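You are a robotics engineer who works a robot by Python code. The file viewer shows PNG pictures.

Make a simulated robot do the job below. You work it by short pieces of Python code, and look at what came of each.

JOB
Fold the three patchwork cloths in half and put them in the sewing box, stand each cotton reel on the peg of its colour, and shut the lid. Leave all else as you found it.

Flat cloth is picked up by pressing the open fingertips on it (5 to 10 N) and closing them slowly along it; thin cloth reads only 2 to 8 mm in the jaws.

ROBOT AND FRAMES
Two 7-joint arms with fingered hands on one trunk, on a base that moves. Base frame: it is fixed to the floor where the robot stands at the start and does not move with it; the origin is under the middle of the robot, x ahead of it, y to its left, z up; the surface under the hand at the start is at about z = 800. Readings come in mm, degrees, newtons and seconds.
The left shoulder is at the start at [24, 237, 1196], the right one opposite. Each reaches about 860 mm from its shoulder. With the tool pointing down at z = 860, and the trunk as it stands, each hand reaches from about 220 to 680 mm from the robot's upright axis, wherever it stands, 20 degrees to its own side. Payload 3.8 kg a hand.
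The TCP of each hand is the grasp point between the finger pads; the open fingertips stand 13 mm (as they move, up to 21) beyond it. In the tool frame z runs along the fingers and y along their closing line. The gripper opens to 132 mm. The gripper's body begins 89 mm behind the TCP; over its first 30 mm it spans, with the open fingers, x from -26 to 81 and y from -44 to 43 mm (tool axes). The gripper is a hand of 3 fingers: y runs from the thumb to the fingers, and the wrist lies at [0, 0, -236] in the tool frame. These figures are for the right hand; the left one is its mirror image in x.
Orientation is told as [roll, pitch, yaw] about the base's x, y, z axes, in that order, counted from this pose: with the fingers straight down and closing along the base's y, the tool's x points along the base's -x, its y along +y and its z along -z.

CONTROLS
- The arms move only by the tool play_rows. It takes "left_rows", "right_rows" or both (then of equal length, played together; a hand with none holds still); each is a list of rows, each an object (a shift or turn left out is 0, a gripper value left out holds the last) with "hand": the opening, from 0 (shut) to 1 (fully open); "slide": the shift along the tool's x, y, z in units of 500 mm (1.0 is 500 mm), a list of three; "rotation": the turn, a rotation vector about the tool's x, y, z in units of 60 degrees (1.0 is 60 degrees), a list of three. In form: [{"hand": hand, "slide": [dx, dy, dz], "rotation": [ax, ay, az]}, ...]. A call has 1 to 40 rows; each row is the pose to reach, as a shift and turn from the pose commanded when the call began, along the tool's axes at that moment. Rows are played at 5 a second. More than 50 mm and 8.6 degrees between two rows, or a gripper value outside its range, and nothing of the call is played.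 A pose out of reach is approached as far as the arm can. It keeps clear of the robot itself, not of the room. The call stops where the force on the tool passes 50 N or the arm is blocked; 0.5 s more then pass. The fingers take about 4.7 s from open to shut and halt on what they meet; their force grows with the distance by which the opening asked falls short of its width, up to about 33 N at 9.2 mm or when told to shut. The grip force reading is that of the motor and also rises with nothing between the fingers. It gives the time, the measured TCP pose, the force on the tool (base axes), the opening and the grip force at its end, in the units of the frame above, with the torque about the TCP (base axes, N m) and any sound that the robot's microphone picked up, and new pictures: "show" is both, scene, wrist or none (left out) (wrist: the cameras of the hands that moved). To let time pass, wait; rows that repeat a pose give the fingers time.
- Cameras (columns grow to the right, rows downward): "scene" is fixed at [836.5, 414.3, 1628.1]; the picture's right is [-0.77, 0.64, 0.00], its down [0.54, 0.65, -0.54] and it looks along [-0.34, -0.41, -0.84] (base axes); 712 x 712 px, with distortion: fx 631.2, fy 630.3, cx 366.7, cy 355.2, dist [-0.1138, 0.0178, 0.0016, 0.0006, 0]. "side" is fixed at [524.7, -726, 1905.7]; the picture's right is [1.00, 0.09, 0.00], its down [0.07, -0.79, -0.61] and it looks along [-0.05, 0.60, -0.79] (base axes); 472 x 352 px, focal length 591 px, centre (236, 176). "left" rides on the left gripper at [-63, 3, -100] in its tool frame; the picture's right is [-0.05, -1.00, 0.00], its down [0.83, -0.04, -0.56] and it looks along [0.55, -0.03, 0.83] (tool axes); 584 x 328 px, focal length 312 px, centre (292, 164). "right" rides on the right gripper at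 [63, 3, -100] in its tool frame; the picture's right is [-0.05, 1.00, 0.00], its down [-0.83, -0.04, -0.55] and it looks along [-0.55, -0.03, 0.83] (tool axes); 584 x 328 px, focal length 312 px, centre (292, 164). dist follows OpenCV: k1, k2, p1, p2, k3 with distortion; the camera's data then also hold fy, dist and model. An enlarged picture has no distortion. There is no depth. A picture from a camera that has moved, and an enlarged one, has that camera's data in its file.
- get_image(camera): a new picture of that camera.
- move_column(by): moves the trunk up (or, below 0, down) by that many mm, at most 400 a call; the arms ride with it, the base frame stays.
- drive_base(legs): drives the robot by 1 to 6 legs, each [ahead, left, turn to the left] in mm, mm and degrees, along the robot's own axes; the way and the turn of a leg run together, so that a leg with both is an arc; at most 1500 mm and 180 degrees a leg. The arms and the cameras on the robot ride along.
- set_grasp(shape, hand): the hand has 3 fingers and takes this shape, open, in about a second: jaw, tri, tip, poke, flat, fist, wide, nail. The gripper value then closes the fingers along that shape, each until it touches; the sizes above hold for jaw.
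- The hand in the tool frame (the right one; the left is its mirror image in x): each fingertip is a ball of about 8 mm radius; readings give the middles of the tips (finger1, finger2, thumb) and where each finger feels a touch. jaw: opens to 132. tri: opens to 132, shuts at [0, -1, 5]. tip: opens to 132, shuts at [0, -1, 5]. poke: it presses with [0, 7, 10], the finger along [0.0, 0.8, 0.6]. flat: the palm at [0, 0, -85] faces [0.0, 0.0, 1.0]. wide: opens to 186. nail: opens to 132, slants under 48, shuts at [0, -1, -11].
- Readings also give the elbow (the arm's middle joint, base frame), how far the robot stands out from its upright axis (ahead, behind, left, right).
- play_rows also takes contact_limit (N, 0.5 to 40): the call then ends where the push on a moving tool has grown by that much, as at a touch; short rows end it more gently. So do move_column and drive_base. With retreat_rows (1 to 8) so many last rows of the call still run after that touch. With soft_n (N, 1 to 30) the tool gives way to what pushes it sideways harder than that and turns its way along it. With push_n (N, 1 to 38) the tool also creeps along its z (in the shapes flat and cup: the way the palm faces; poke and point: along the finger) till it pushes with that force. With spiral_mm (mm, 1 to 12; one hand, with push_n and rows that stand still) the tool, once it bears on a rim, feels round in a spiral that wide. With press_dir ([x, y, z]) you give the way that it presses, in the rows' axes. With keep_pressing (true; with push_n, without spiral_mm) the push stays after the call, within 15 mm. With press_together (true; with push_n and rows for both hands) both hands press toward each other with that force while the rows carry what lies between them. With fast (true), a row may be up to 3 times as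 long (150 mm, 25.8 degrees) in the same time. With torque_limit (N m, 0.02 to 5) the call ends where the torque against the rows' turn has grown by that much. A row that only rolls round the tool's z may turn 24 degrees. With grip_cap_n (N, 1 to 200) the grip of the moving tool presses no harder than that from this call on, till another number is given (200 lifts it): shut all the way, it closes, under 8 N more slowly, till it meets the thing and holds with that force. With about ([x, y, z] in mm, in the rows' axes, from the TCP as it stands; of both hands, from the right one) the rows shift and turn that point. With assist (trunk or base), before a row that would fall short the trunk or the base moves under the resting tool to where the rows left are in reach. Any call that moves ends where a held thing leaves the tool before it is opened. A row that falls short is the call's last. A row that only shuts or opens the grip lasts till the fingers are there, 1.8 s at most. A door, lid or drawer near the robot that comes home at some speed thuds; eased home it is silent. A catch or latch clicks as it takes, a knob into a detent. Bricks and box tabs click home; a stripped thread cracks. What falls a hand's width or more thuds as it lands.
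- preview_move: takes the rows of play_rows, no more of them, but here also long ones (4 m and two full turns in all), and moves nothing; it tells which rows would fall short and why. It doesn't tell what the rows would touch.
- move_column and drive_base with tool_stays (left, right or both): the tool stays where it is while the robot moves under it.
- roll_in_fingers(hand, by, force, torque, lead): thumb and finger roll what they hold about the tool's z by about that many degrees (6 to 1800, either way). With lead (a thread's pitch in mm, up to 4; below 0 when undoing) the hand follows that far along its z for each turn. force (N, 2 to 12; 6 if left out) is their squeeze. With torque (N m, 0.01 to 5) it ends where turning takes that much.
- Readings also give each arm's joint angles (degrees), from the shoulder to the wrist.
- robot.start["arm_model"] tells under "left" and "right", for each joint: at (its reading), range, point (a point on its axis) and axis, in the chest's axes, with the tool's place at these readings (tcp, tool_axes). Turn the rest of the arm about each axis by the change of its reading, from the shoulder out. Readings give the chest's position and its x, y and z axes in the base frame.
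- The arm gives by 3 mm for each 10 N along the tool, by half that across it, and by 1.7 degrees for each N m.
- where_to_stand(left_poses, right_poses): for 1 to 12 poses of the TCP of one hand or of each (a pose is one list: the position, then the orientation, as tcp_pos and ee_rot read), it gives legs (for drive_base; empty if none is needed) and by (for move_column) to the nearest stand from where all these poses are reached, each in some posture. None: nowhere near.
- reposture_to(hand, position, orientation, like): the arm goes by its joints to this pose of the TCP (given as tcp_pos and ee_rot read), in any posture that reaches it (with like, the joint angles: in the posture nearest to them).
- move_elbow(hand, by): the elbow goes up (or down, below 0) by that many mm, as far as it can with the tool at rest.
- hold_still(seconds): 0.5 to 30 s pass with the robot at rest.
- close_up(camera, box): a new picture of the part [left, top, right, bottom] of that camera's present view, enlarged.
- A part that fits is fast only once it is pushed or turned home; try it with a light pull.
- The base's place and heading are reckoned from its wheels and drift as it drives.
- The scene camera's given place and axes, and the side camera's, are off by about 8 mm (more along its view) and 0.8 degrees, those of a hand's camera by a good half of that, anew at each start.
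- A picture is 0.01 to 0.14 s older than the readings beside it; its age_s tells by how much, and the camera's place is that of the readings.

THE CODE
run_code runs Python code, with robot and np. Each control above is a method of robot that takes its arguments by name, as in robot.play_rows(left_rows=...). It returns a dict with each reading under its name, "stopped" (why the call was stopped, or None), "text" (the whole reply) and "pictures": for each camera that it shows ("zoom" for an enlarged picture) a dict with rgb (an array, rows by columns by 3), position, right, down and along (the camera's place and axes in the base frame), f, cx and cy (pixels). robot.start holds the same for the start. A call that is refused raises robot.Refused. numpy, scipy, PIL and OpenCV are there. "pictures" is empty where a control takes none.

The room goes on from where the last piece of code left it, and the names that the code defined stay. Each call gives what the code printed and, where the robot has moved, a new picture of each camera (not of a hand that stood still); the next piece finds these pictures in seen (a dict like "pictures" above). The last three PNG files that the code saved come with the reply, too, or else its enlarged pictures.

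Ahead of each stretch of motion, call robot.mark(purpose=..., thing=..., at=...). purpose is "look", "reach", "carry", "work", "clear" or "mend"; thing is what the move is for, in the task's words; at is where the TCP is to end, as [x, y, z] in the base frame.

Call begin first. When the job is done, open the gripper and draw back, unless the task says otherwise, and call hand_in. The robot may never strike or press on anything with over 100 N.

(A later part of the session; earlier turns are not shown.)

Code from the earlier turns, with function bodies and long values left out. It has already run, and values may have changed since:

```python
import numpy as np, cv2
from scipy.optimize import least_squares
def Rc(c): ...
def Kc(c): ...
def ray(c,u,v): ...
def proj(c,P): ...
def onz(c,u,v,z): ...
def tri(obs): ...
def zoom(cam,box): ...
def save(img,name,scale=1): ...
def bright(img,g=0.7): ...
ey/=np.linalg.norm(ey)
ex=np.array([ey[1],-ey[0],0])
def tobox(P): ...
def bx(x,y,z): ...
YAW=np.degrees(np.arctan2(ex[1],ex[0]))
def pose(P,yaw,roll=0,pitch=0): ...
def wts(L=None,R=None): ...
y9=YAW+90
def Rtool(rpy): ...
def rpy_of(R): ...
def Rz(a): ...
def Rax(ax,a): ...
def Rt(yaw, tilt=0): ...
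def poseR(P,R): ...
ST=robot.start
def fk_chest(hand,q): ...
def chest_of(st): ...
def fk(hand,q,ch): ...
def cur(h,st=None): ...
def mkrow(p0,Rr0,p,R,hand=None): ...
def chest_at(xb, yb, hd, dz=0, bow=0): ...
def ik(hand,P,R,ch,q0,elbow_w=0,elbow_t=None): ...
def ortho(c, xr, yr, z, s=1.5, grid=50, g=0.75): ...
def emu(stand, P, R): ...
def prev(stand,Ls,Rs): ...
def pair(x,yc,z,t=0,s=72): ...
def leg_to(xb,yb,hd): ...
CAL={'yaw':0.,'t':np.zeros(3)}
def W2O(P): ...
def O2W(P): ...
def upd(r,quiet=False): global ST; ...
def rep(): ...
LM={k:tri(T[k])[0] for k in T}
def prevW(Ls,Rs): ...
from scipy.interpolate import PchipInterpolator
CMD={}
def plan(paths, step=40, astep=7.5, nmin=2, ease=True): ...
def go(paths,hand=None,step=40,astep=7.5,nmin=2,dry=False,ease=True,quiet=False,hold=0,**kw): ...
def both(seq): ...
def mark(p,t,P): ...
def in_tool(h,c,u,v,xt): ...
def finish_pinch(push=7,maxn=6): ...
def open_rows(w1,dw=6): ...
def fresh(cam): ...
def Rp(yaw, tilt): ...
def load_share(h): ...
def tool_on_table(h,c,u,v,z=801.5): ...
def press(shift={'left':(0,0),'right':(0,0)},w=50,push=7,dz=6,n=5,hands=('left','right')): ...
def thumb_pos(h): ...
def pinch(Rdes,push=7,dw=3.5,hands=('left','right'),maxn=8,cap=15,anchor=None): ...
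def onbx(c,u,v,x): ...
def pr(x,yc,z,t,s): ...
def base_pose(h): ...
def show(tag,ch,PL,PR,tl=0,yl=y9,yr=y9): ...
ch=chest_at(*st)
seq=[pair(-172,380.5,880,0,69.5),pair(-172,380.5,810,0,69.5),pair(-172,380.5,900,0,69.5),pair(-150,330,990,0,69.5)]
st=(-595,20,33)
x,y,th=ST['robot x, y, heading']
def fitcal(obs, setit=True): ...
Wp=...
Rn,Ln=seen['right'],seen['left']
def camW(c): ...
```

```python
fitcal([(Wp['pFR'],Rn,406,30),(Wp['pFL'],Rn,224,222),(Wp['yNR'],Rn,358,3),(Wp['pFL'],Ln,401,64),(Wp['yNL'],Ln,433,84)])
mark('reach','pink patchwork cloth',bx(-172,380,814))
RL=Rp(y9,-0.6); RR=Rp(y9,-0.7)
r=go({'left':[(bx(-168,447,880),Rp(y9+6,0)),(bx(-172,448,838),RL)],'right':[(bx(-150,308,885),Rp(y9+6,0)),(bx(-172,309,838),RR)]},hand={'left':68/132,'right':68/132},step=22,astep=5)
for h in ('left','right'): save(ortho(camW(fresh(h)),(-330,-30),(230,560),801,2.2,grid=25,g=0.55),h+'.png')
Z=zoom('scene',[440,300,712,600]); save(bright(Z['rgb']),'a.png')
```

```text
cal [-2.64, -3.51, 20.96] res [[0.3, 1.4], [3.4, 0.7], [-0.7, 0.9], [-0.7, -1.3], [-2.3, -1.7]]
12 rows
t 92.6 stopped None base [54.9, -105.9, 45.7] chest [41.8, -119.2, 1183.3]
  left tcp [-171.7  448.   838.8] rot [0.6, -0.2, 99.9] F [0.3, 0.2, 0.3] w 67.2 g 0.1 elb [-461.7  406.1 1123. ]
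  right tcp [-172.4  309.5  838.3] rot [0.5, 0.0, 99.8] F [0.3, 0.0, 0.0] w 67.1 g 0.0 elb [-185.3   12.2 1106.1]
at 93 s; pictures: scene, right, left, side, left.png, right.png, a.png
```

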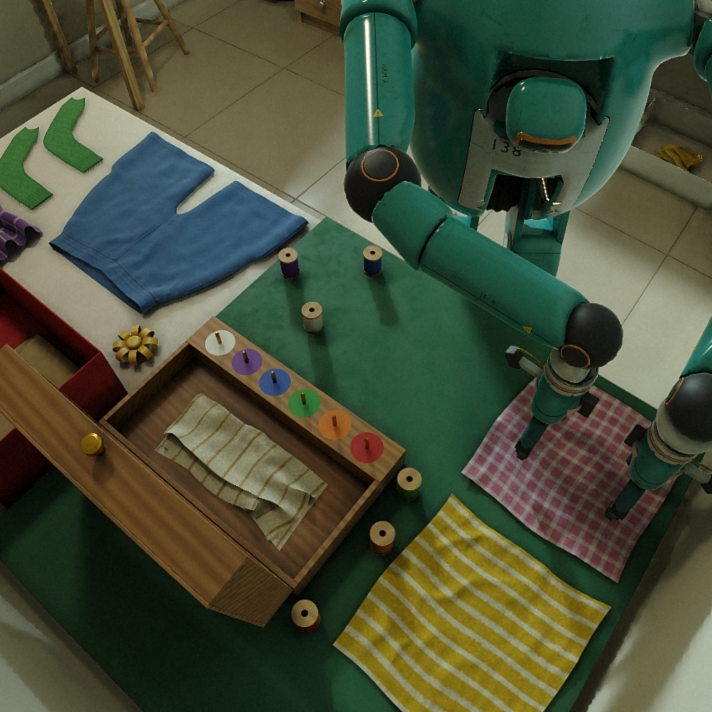

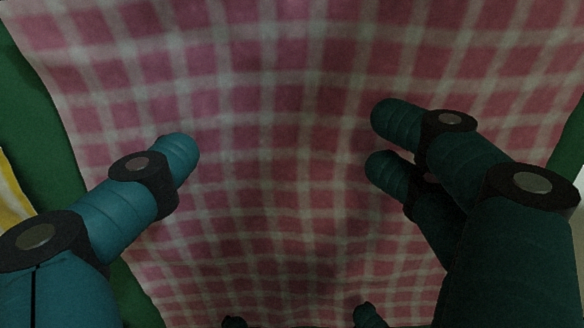

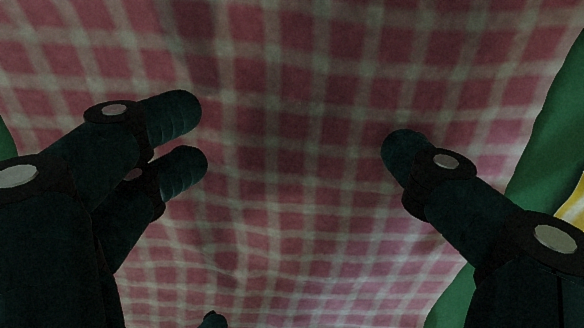

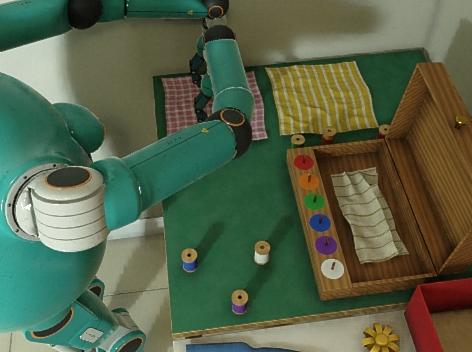

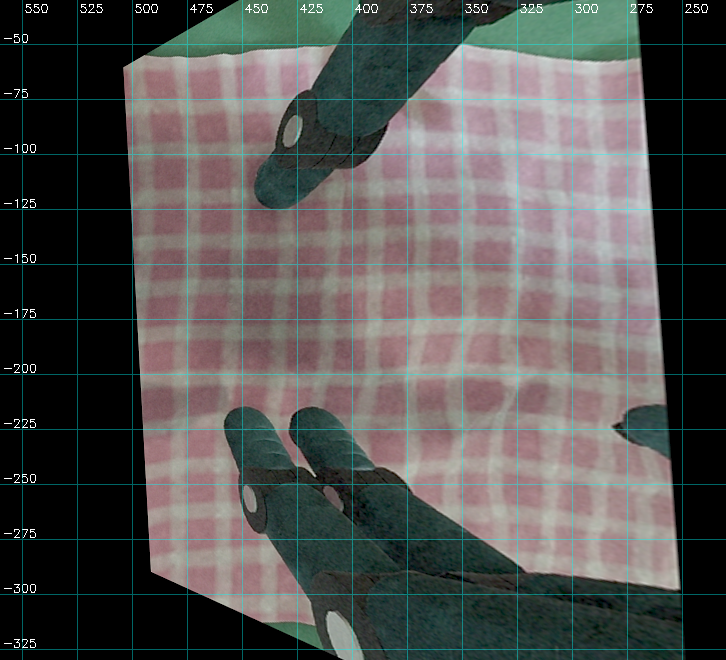

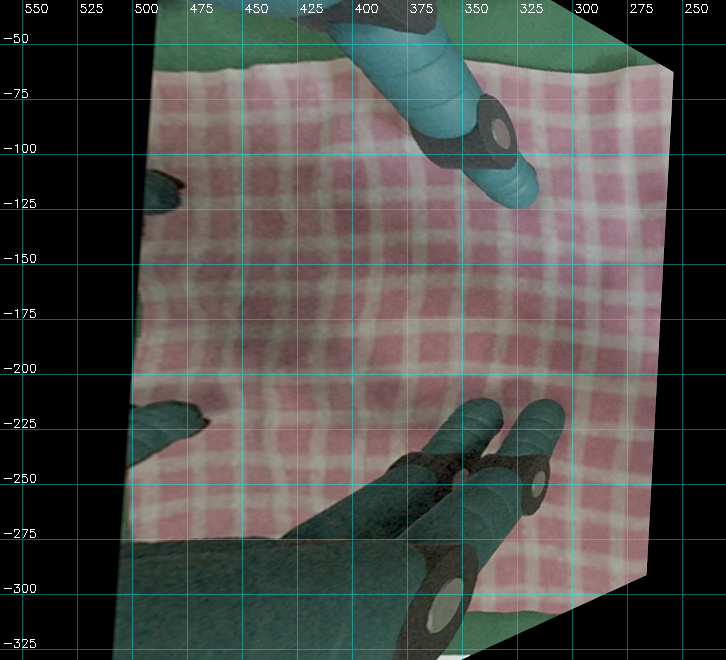

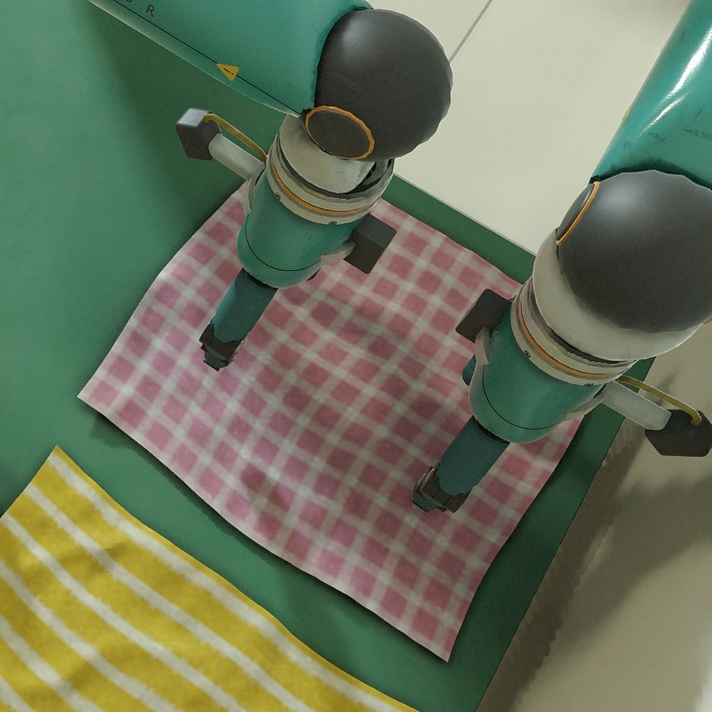

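```python
print(ST['left_joint angles'],ST['right_joint angles'])
print(prevW([(bx(-172,448,808),RL)],[(bx(-172,309,808),RR)]))
mark('work','pink patchwork cloth',bx(-172,380,814))
rows={}
for h in ('left','right'):
    rows[h+'_rows']=[{'hand':68/132,'slide':[0,0,d/500]} for d in (5,10,13,14,14,14,14,14)]
r=upd(robot.play_rows(**rows,push_n=7,grip_cap_n=15)); CMD.clear()
for h in ('left','right'): print(h,load_share(h),ST[h+'_fingertips'])
```

```text
[81.6, 23.4, -68.5, 41.2, -100.6, 82.3, -2.4] [80.4, 17.2, -68.1, 60.0, 74.3, -85.4, -87.3]
every row is in reach
t 94.7 stopped None base [54.9, -105.8, 45.7] chest [41.3, -119.9, 1183.3]
  left tcp [-172.4  447.8  814.4] rot [0.4, -0.1, 100.0] F [-0.1, 1.1, 8.7] w 67.1 g 0.1 elb [-458.   397.5 1111. ]
  right tcp [-173.4  309.2  812.1] rot [0.6, -0.1, 99.8] F [1.6, 0.7, 7.3] w 67.9 g 0.1 elb [-193.1   14.8 1093. ]
  >> left_touch: [-, -, [2.4, -48.0, 13.6]]
left (array([-1.1, -0. , -8.7]), np.float64(1.5789510496745447)) [[-11.8, 42.4, 5.0], [12.0, 41.5, 4.7], [0.2, -42.9, 4.4]]
right (array([-0.4, -1.6, -7.3]), np.float64(23.595819242737647)) [[12.2, 40.3, 5.6], [-11.1, 41.2, 5.3], [0.2, -44.2, 4.4]]
at 95 s; pictures: scene, right, left, side
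```

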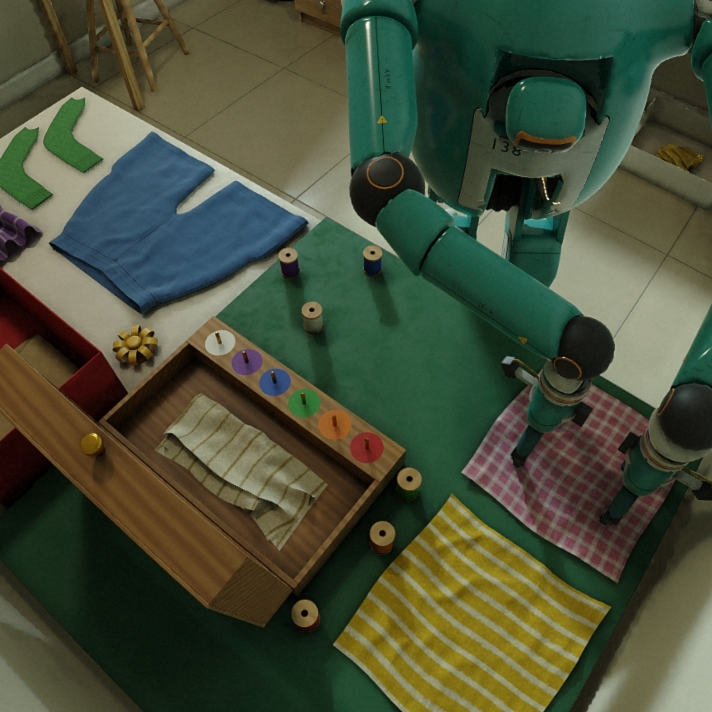

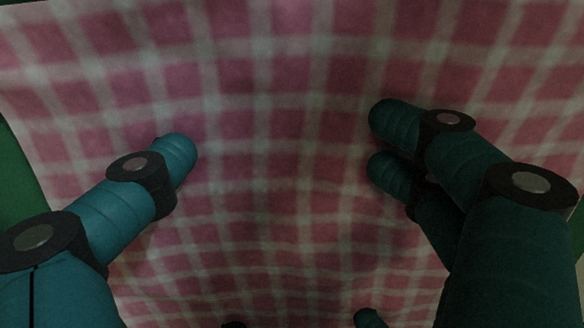

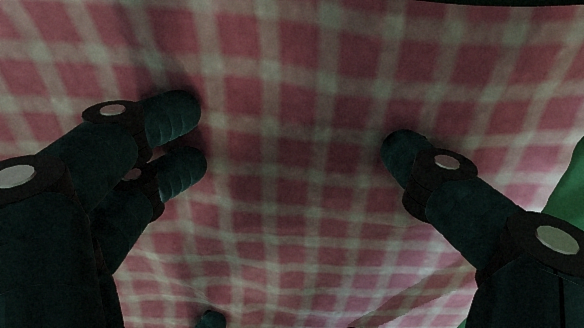

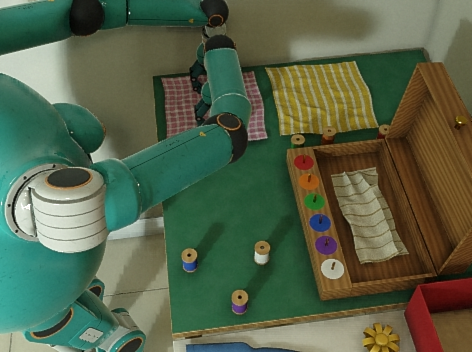

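```python
def close_to(wend,push=7,dw=3.5,hands=('left','right'),maxn=6):
    for it in range(maxn):
        w={h:ST[h+'_gripper_width'] for h in hands}; wm=max(w.values()); we=max(wend,12)
        if wend>0 and wm<wend+3: break
        n=max(1,int(np.ceil((wm-we)/dw))); rows={}
        for h in hands:
            ws=[x if x>=11.9 else 0 for x in np.linspace(w[h],min(we,w[h]),n+1)[1:]]+([0] if wend==0 else [])
            rows[h+'_rows']=[{'hand':float(x/132)} for x in ws]
        r=upd(robot.play_rows(**rows,push_n=push,grip_cap_n=15)); CMD.clear()
        for h in hands: print('   ',h,load_share(h),ST[h+'_fingertips'])
        if not r['stopped'] or 'left the tool' not in r['stopped']: break
close_to(36)
Z=zoom('scene',[440,300,712,600]); save(bright(Z['rgb']),'a.png')
```

```text
t 96.0 stopped stopped in row 2 (right hand): the held thing left the tool; the commanded pose is now the measured one base [55.0, -105.8, 45.7] chest [42.0, -119.3, 1183.2]
  left tcp [-173.   447.9  814.2] rot [0.8, 0.0, 100.0] F [0.5, 0.0, 1.1] w 39.7 g 3.5 elb [-458.   397.5 1111. ]
  right tcp [-173.2  309.3  812.2] rot [0.5, -0.1, 99.8] F [2.6, 0.7, 3.5] w 61.9 g 0.1 elb [-192.1   14.7 1092.8]
    left (array([ 0.1, -0.5, -1.1]), np.float64(69.45810238613527)) [[-12.1, 27.1, 3.9], [11.9, 26.6, 4.6], [-0.4, -25.8, 2.5]]
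    right (array([-0.3, -2.7, -3.5]), np.float64(57.81182366671037)) [[12.2, 39.9, 5.0], [-12.4, 38.0, 5.4], [0.7, -40.5, 4.4]]
t 102.7 stopped None base [54.9, -105.9, 45.7] chest [41.3, -119.7, 1183.3]
  left tcp [-174.   448.   813.9] rot [0.8, 0.0, 100.1] F [-1.1, -0.7, 3.9] w 30.6 g 2.6 elb [-458.2  396.2 1111. ]
  right tcp [-173.8  309.8  812.3] rot [0.3, -0.2, 99.8] F [0.9, 0.7, 7.1] w 39.0 g 4.7 elb [-193.2   14.8 1092.9]
  >> right_touch: [-, -, [2.8, -33.3, 14.0]]
    left (array([ 0.5,  1.3, -3.9]), np.float64(16.969003709268932)) [[-11.9, 20.8, 3.7], [11.4, 20.8, 3.2], [0.0, -19.6, 2.0]]
    right (array([-0.6, -1. , -7.1]), np.float64(10.626344511320964)) [[11.7, 25.7, 5.4], [-11.4, 28.4, 4.4], [0.6, -29.0, 3.9]]
at 103 s; pictures: scene, right, left, side, a.png
```

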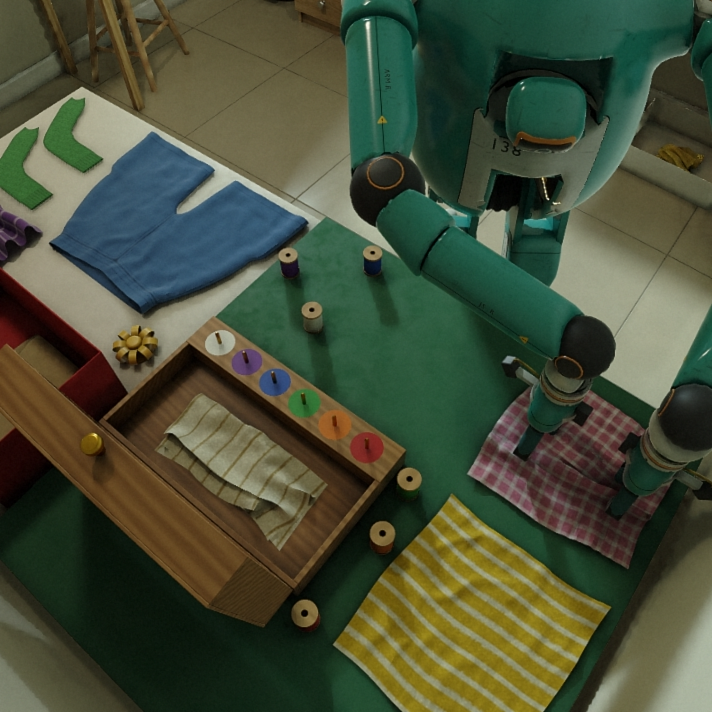

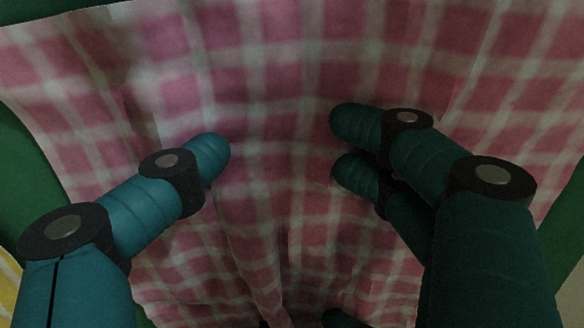

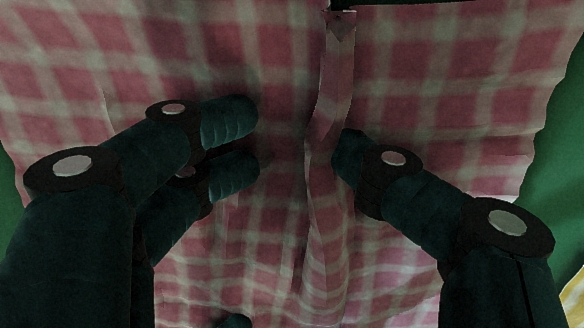

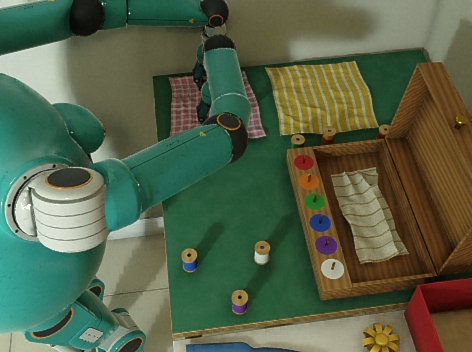

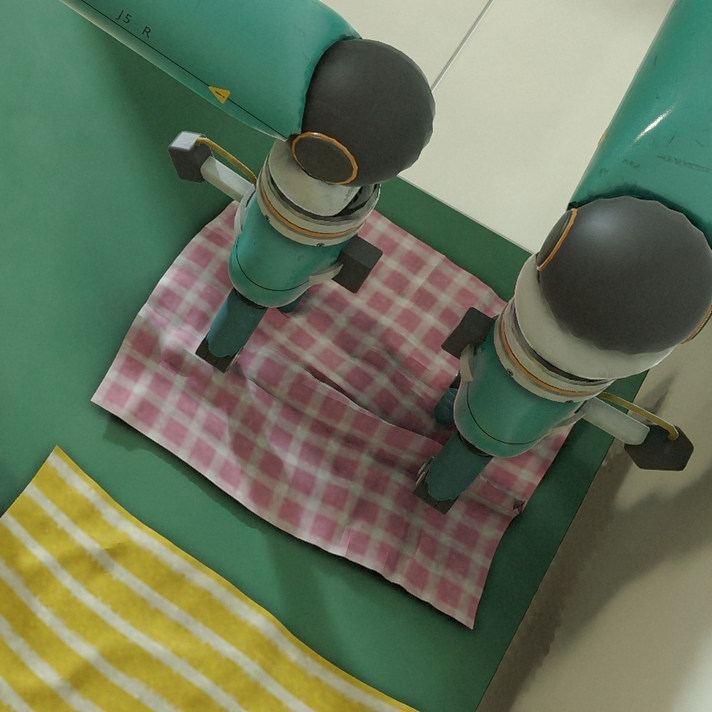

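```python
for h in ('left','right'): save(ortho(camW(seen[h]),(-330,-30),(230,560),801,2.2,grid=25,g=0.55),h+'.png')
zr=zoom('right',[170,60,410,328]); save(bright(zr['rgb'],0.5),'a.png',2)
```

```text
at 103 s; pictures: left.png, right.png, a.png
```

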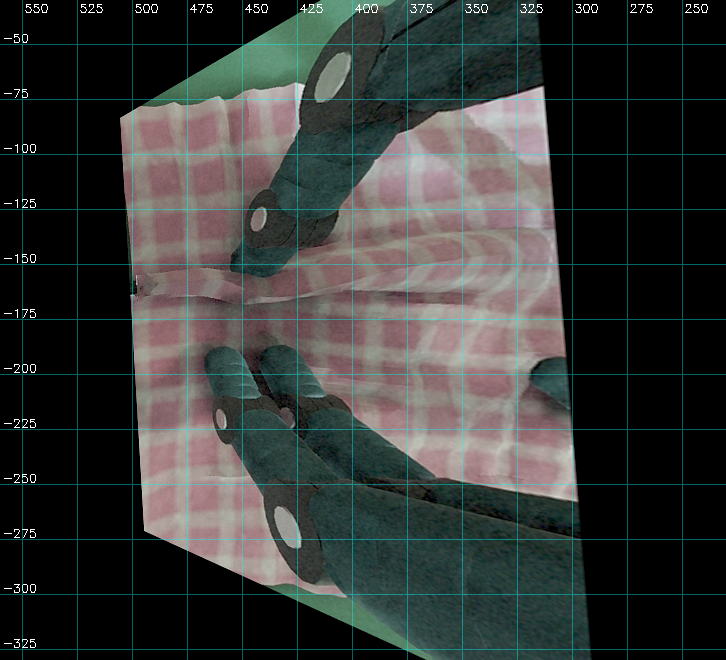

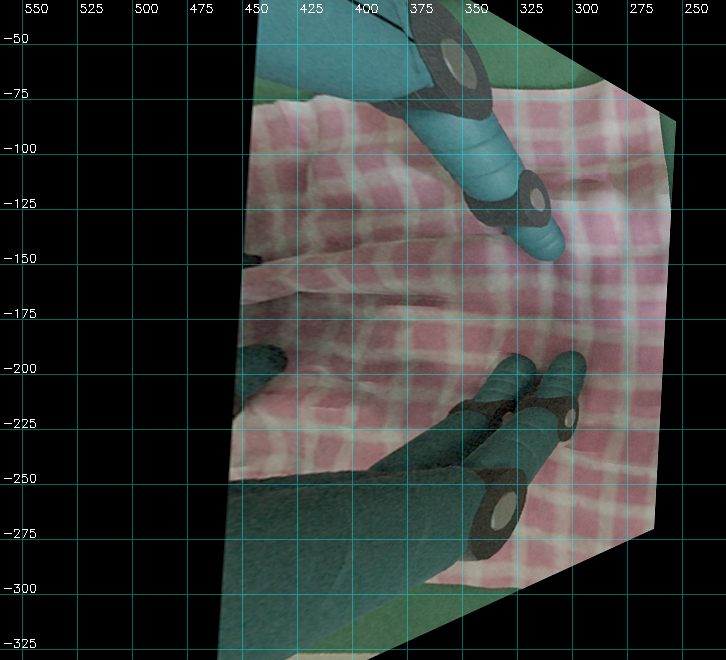

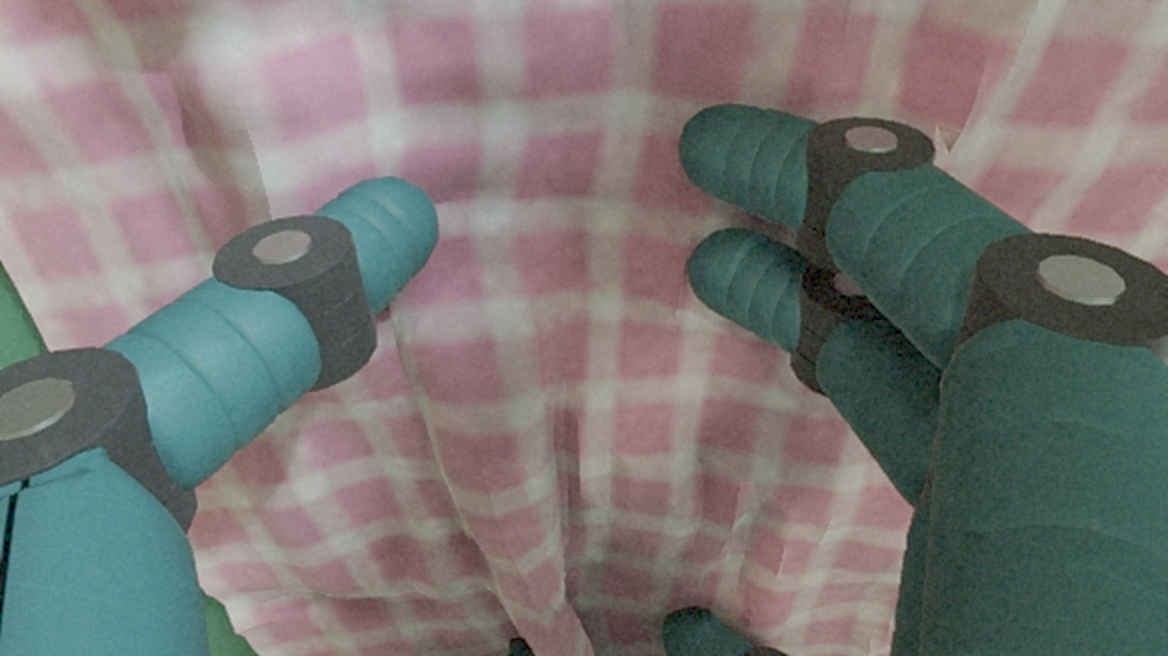

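```python
L=[{'hand':w/132} for w in (26,22,18,14,12,0)]
Rr_=[{'hand':w/132} for w in (35,31,27,23,20,20)]
r=upd(robot.play_rows(left_rows=L,right_rows=Rr_,push_n=7,grip_cap_n=15)); CMD.clear()
for h in ('left','right'): print('   ',h,load_share(h),ST[h+'_fingertips'])
zr=zoom('right',[170,60,410,328]); save(bright(zr['rgb'],0.5),'a.png',1.5)
Z=zoom('scene',[440,300,712,600]); save(bright(Z['rgb']),'b.png')
```

```text
t 106.7 stopped None base [54.9, -105.9, 45.7] chest [41.0, -120.1, 1183.1]
  left tcp [-173.4  448.1  812.6] rot [0.7, -0.1, 100.1] F [-0.8, 1.2, 8.8] w 7.4 g 14.8 elb [-457.3  395.2 1110.8]
  right tcp [-174.9  309.9  810.7] rot [0.5, 0.0, 99.8] F [-0.7, -1.6, 9.7] w 8.2 g 0.2 elb [-194.    16.  1091.8]
  >> right_touch: [-, -, [1.9, -10.4, 13.0]]
    left (array([-1.3,  0.7, -8.8]), np.float64(6.505703361790248)) [[-11.6, 8.0, 3.1], [13.0, 9.0, 3.7], [0.0, -6.3, 1.0]]
    right (array([ 1.5,  1. , -9.7]), np.float64(9.327816269341094)) [[11.9, 9.1, 4.0], [-12.3, 8.2, 3.5], [0.5, -9.2, 1.7]]
at 107 s; pictures: scene, right, left, side, a.png, b.png
```

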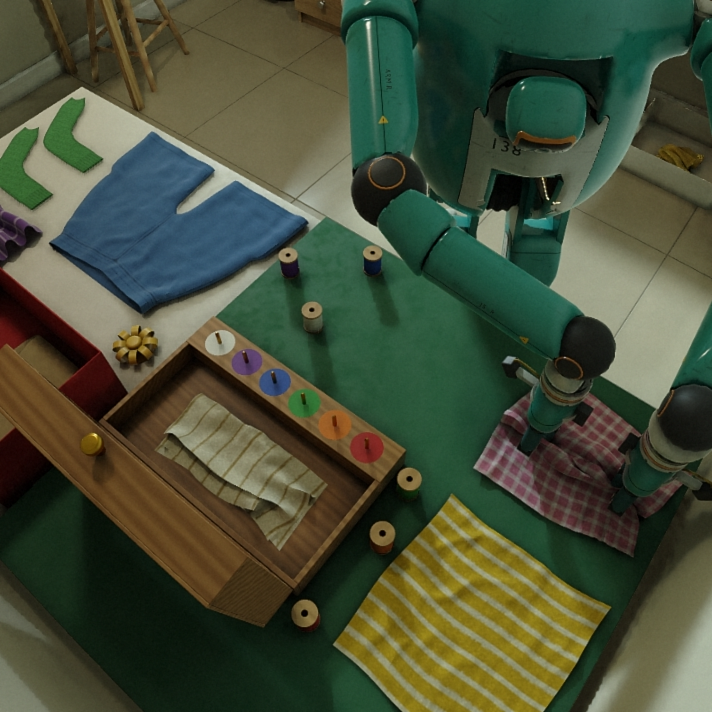

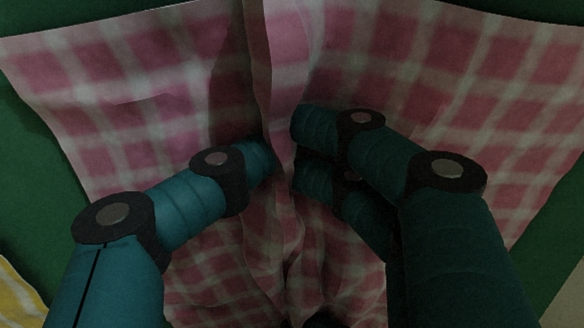

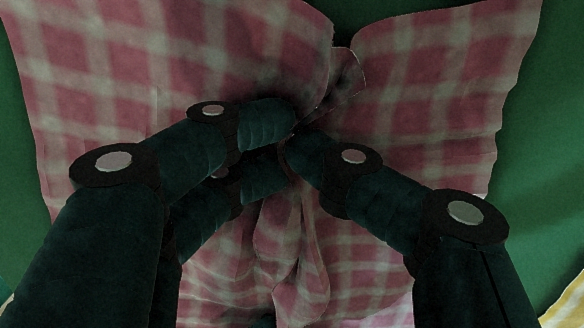

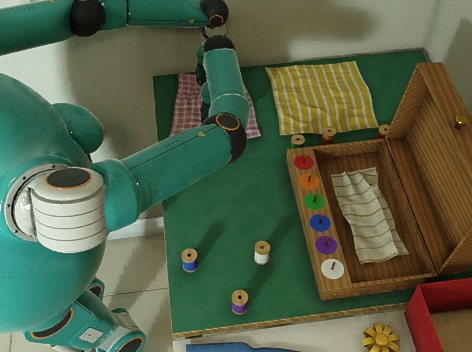

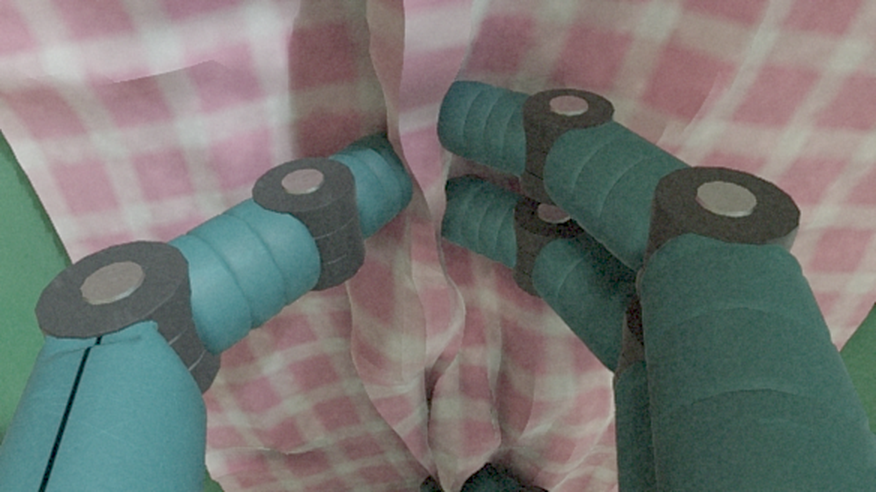

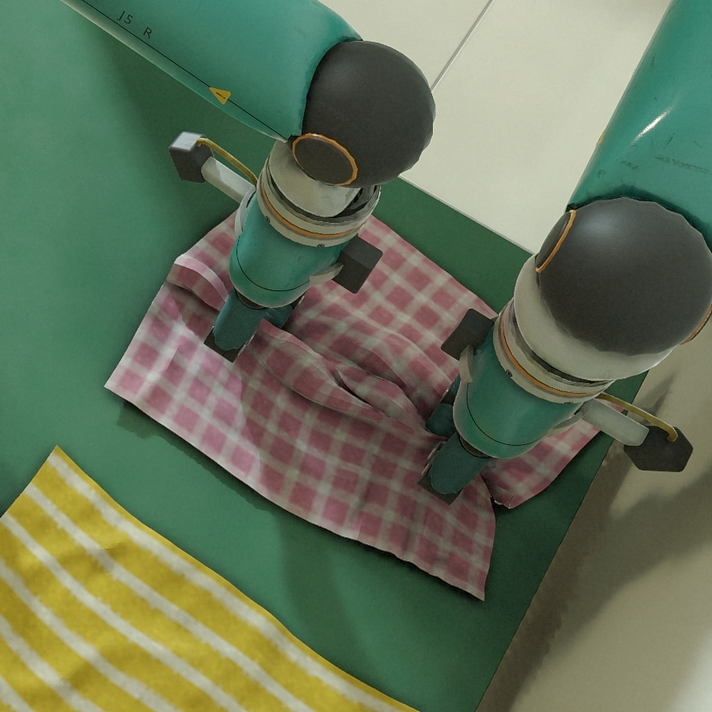

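```python
r=upd(robot.play_rows(left_rows=[{'hand':0}],right_rows=[{'hand':0}],grip_cap_n=15)); CMD.clear()
if ST['right_grasp_force']>8 and ST['left_grasp_force']>8:
    mark('work','pink patchwork cloth',bx(-145,320,1000))
    seq=[pair(-173,378,850,0,69.5),pair(-165,360,925,0,70),pair(-145,320,1000,0,70)]
    r=go(both(seq),hand={'left':0,'right':0},step=18)
    Z=zoom('scene',[400,260,712,572]); save(bright(Z['rgb']),'a.png'); Sx=zoom('side',[140,0,320,180]); save(bright(Sx['rgb']),'b.png',2)
```

```text
t 107.5 stopped None base [54.9, -105.9, 45.8] chest [41.1, -119.9, 1183.1]
  left tcp [-173.2  448.1  812.7] rot [0.7, -0.1, 100.1] F [-0.8, 0.6, 6.9] w 7.0 g 15.0 elb [-457.3  395.2 1110.8]
  right tcp [-176.1  309.9  810.8] rot [0.6, -0.1, 99.9] F [-2.8, -1.8, 8.6] w 5.2 g 14.6 elb [-194.2   15.1 1090.9]
14 rows
t 110.6 stopped None base [54.9, -105.9, 45.7] chest [41.9, -119.2, 1183.0]
  left tcp [-144.6  389.2  997.2] rot [0.1, 0.2, 99.9] F [1.1, -2.9, 0.2] w 5.3 g 14.9 elb [-442.1  394.7 1206.1]
  right tcp [-143.8  249.7  996.9] rot [-0.1, 0.1, 99.9] F [-0.5, 3.0, -0.1] w 3.4 g 14.9 elb [-137.5  -43.6 1179.9]
at 111 s; pictures: scene, right, left, side, a.png, b.png
```

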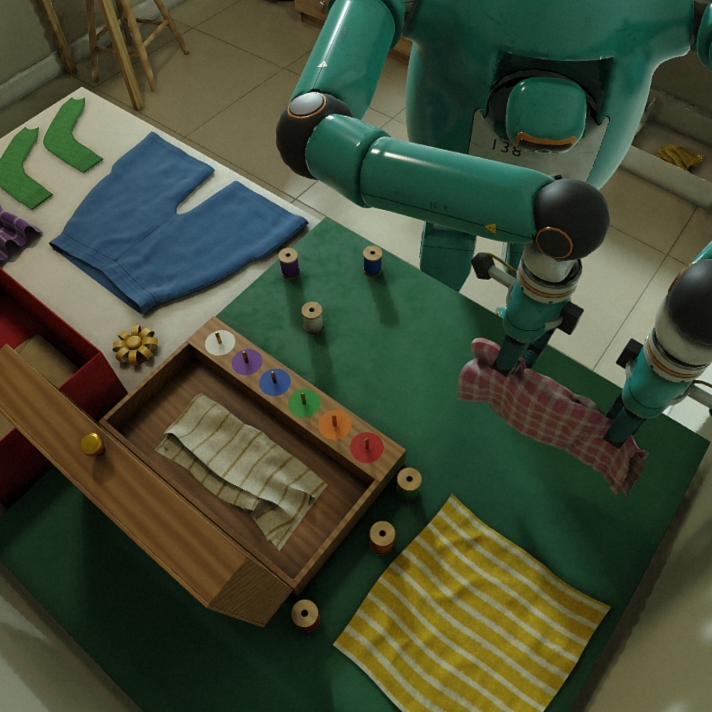

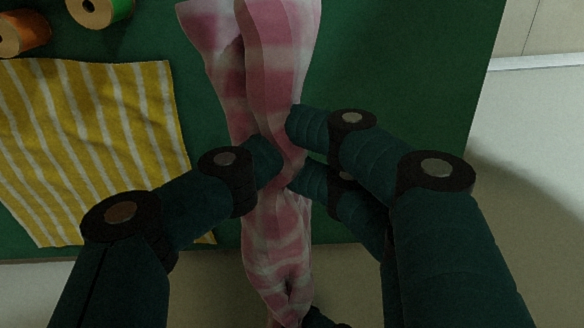

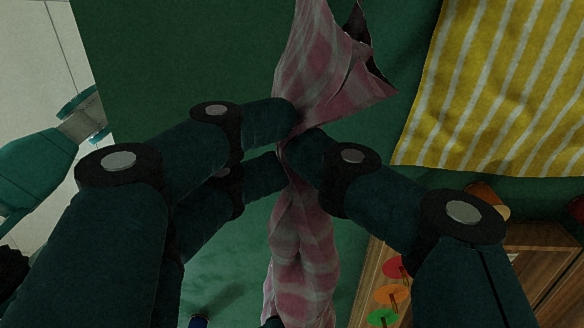

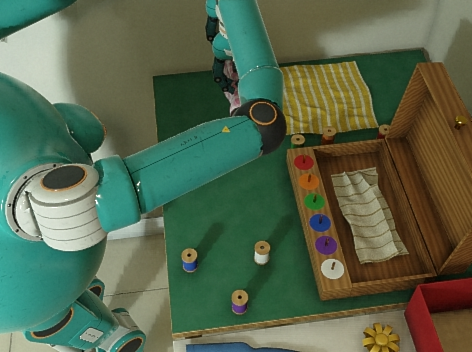

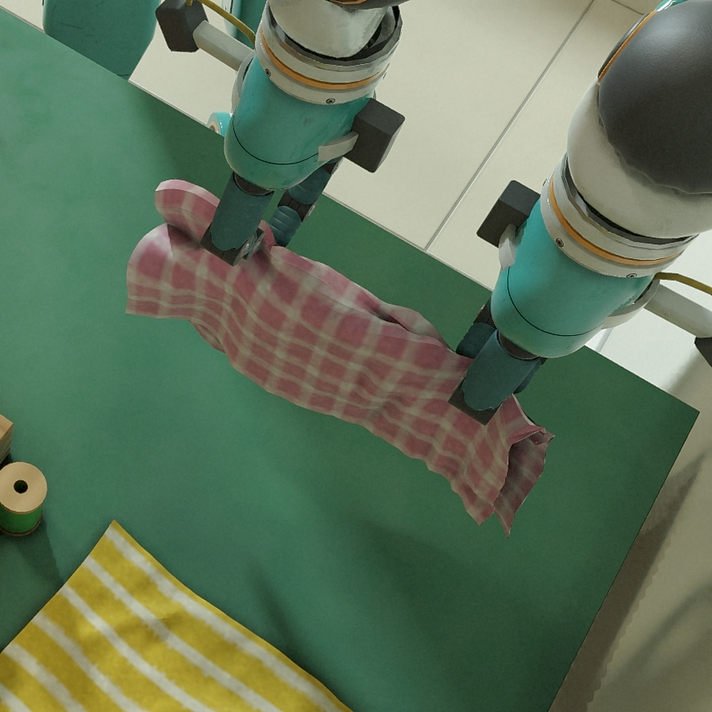

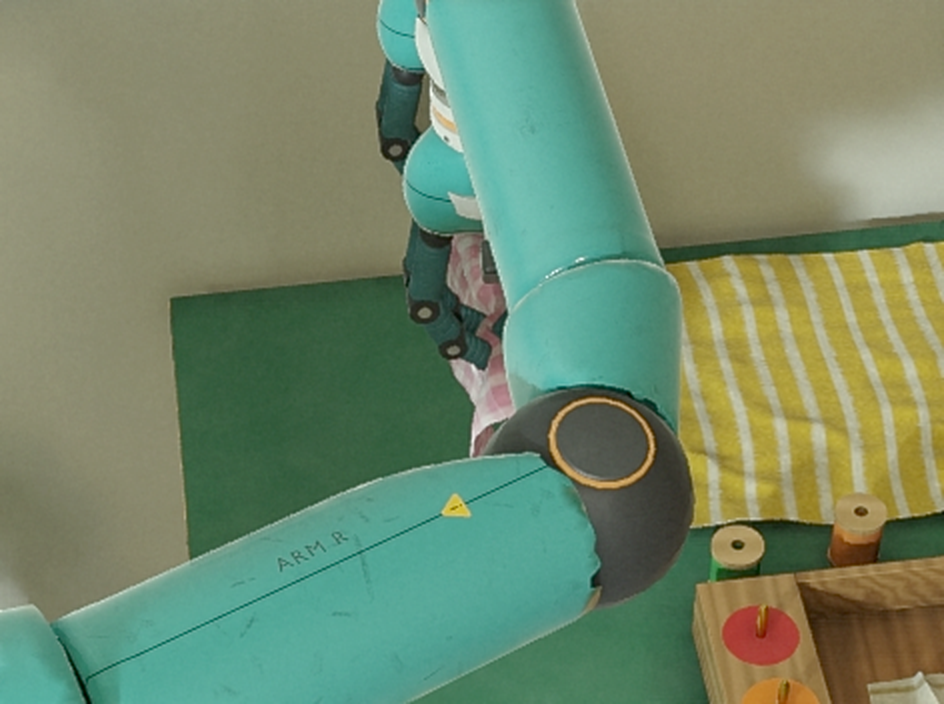

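```python
st=(-482,100,2)
mark('carry','pink patchwork cloth',bx(150,0,930))
lg=leg_to(*st); print(lg)
r=upd(robot.drive_base(legs=[lg])); CMD.clear()
x,y,th=ST['robot x, y, heading']; print('stand',tobox(O2W(np.array([x,y,0]))),th-YAW-CAL['yaw'], ST['stands out'])
Z=zoom('scene',[130,330,480,680]); save(bright(Z['rgb']),'a.png'); Sx=zoom('side',[240,30,440,230]); save(bright(Sx['rgb']),'b.png',2)
```

```text
[134.8150219953762, 59.9201462193608, -33.73504658697185]
t 113.6 stopped None base [142.9, 5.3, 10.9] chest [127.3, 2.9, 1183.1]
  left tcp [105.9 165.3 997.5] rot [0.1, 0.2, 65.4] F [-0.7, -2.9, 0.2] w 5.3 g 15.1 elb [-136.3  338.  1206. ]
  right tcp [ 28.3  49.7 997.3] rot [0.0, 0.0, 65.6] F [1.5, 2.8, 0.3] w 3.5 g 15.1 elb [-133.  -196.  1179.9]
stand [-482.7   95.4    0. ] 0.9350465869718456 [640.0, 280.0, 320.0, 370.0]
at 114 s; pictures: scene, right, left, side, a.png, b.png
```

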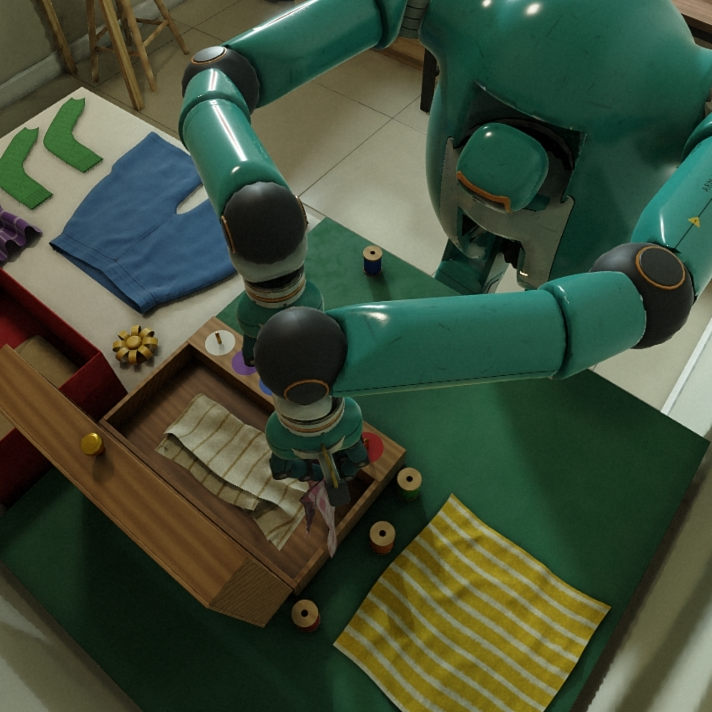

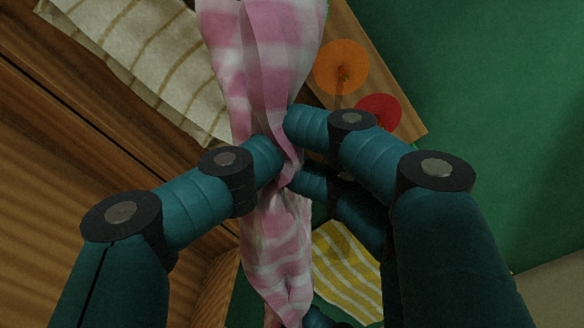

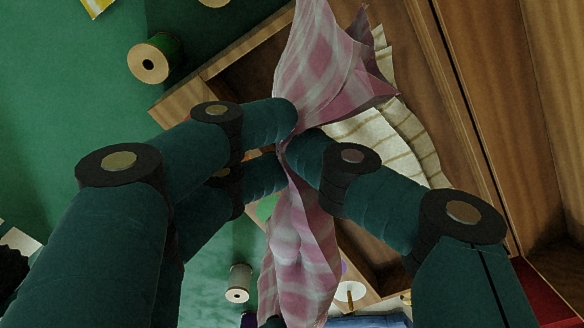

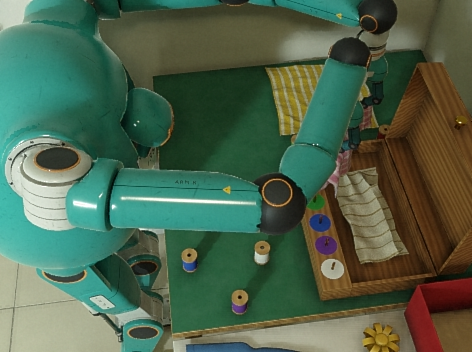

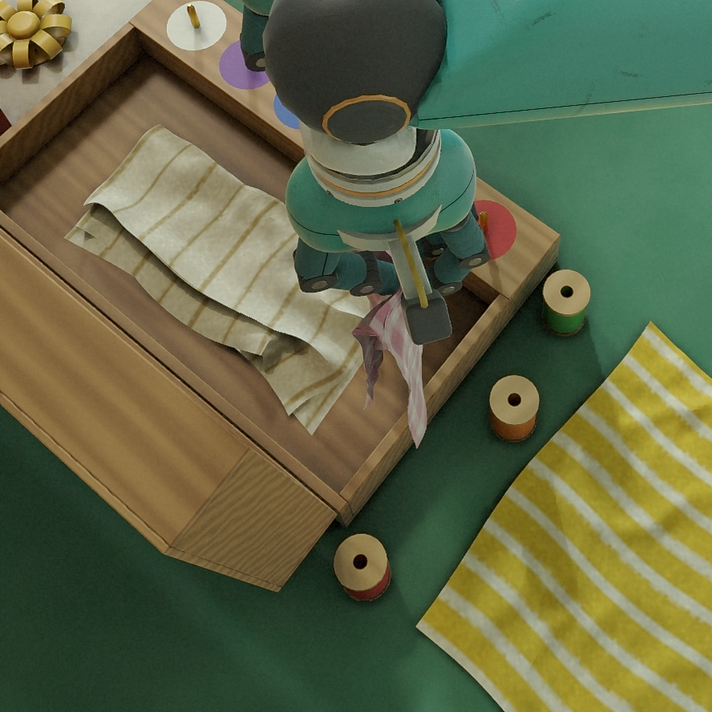

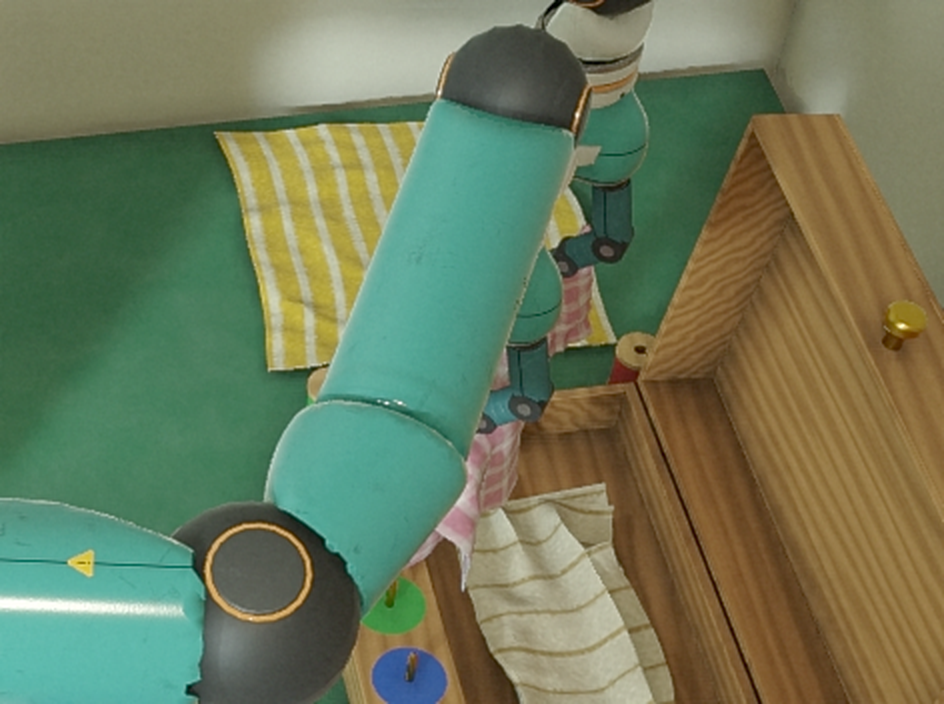

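```python
Rn,Ln=seen['right'],seen['left']
fitcal([(LM['pegO'],Rn,341,68),(LM['box_NL_top'],Rn,428,133),(LM['green'],Ln,148,64),(LM['white'],Ln,237,295),(LM['pegW'],Ln,349,291),(LM['box_NL_top'],Ln,149,112)])
rep()
seq=[pair(120,40,985,15,68.5),pair(172,5,950,25,68.5),pair(178,5,925,25,68.5),pair(120,5,870,22,68.5),pair(80,5,845,18,68.5)]
print(prevW([s[0] for s in seq],[s[1] for s in seq]))
```

```text
cal [-1.6, 0.5, 10.96] res [[-1.6, 1.3], [-2.8, -1.9], [2.3, -4.4], [2.2, 2.6], [-1.9, 4.3], [1.8, -1.8]]
t 113.6 stopped None base [142.9, 5.3, 10.9] chest [127.3, 2.9, 1183.1]
  left tcp [104.2 162.6 997.5] rot [0.1, 0.2, 65.4] F [-0.7, -2.9, 0.2] w 5.3 g 15.1 elb [-134.8  339.6 1206. ]
  right tcp [ 24.6  48.4 997.3] rot [0.0, 0.0, 65.6] F [1.5, 2.8, 0.3] w 3.5 g 15.1 elb [-141.1 -194.3 1179.9]
every row is in reach
at 114 s; pictures: scene, side
```

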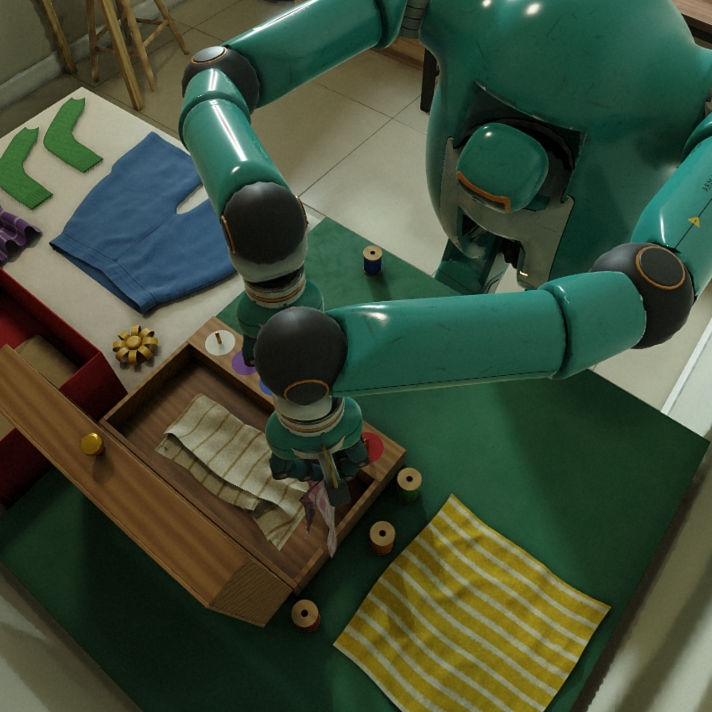

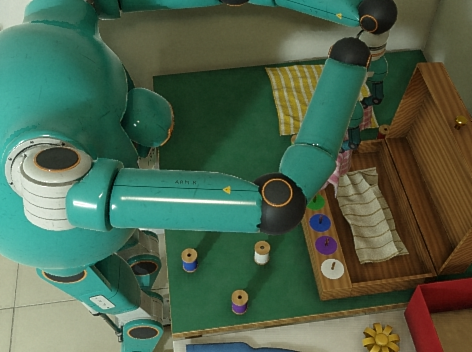

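```python
def pairY(x,yc,z,t,s,yo=0):
    d=Rz(yo)@ey; C=bx(x,yc,z); R=Rp(y9+yo,t)
    return (C+s*d,R),(C-s*d,R)
def pair_now():
    pl,Rl=cur('left'); pr_,_=cur('right'); a=tobox(O2W(pl)); b=tobox(O2W(pr_)); c=(a+b)/2; d=a-b
    yo=np.degrees(np.arctan2(-d[0],d[1])); zt=(Rz(-CAL['yaw'])@Rl)[:,2]
    return [c[0],c[1],c[2],np.degrees(np.arcsin(zt@(Rz(yo)@ex))),np.linalg.norm(d[:2])/2,yo]
def pair_path(keys,n=14):
    K=np.array([pair_now()]+keys,float)
    d=np.linalg.norm(np.diff(K[:,:3],axis=0),axis=1)+1.2*np.abs(np.diff(K[:,5]))+1e-3; tk=np.concatenate([[0],np.cumsum(d)])
    f=PchipInterpolator(tk,K); return both([pairY(*f(t)) for t in np.linspace(0,tk[-1],n+1)[1:]])
print(np.array(pair_now()))
mark('carry','pink patchwork cloth',bx(168,5,950))
r=go(pair_path([[110,45,992,10,68.3,-12],[155,10,972,20,68.3,-1],[168,5,950,24,68.3,0]]),hand={'left':0,'right':0},step=16,astep=4)
Z=zoom('scene',[100,300,420,620]); save(bright(Z['rgb']),'a.png'); Sx=zoom('side',[310,130,460,280]); save(bright(Sx['rgb']),'b.png',2)
```

```text
[ 64.4 105.5 997.4  -0.1  69.6 -34.9]
15 rows
t 117.9 stopped None base [143.2, 5.5, 10.9] chest [128.3, 3.5, 1183.2]
  left tcp [168.7  72.5 950.1] rot [-24.0, 0.1, 101.0] F [0.7, -1.3, 0.4] w 5.2 g 15.0 elb [-139.6  283.5 1177. ]
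  right tcp [168.8 -63.  950.1] rot [-24.1, 0.1, 101.0] F [-0.2, 1.4, -0.3] w 2.8 g 15.3 elb [-159.3 -251.7 1158. ]
at 118 s; pictures: scene, right, left, side, a.png, b.png
```

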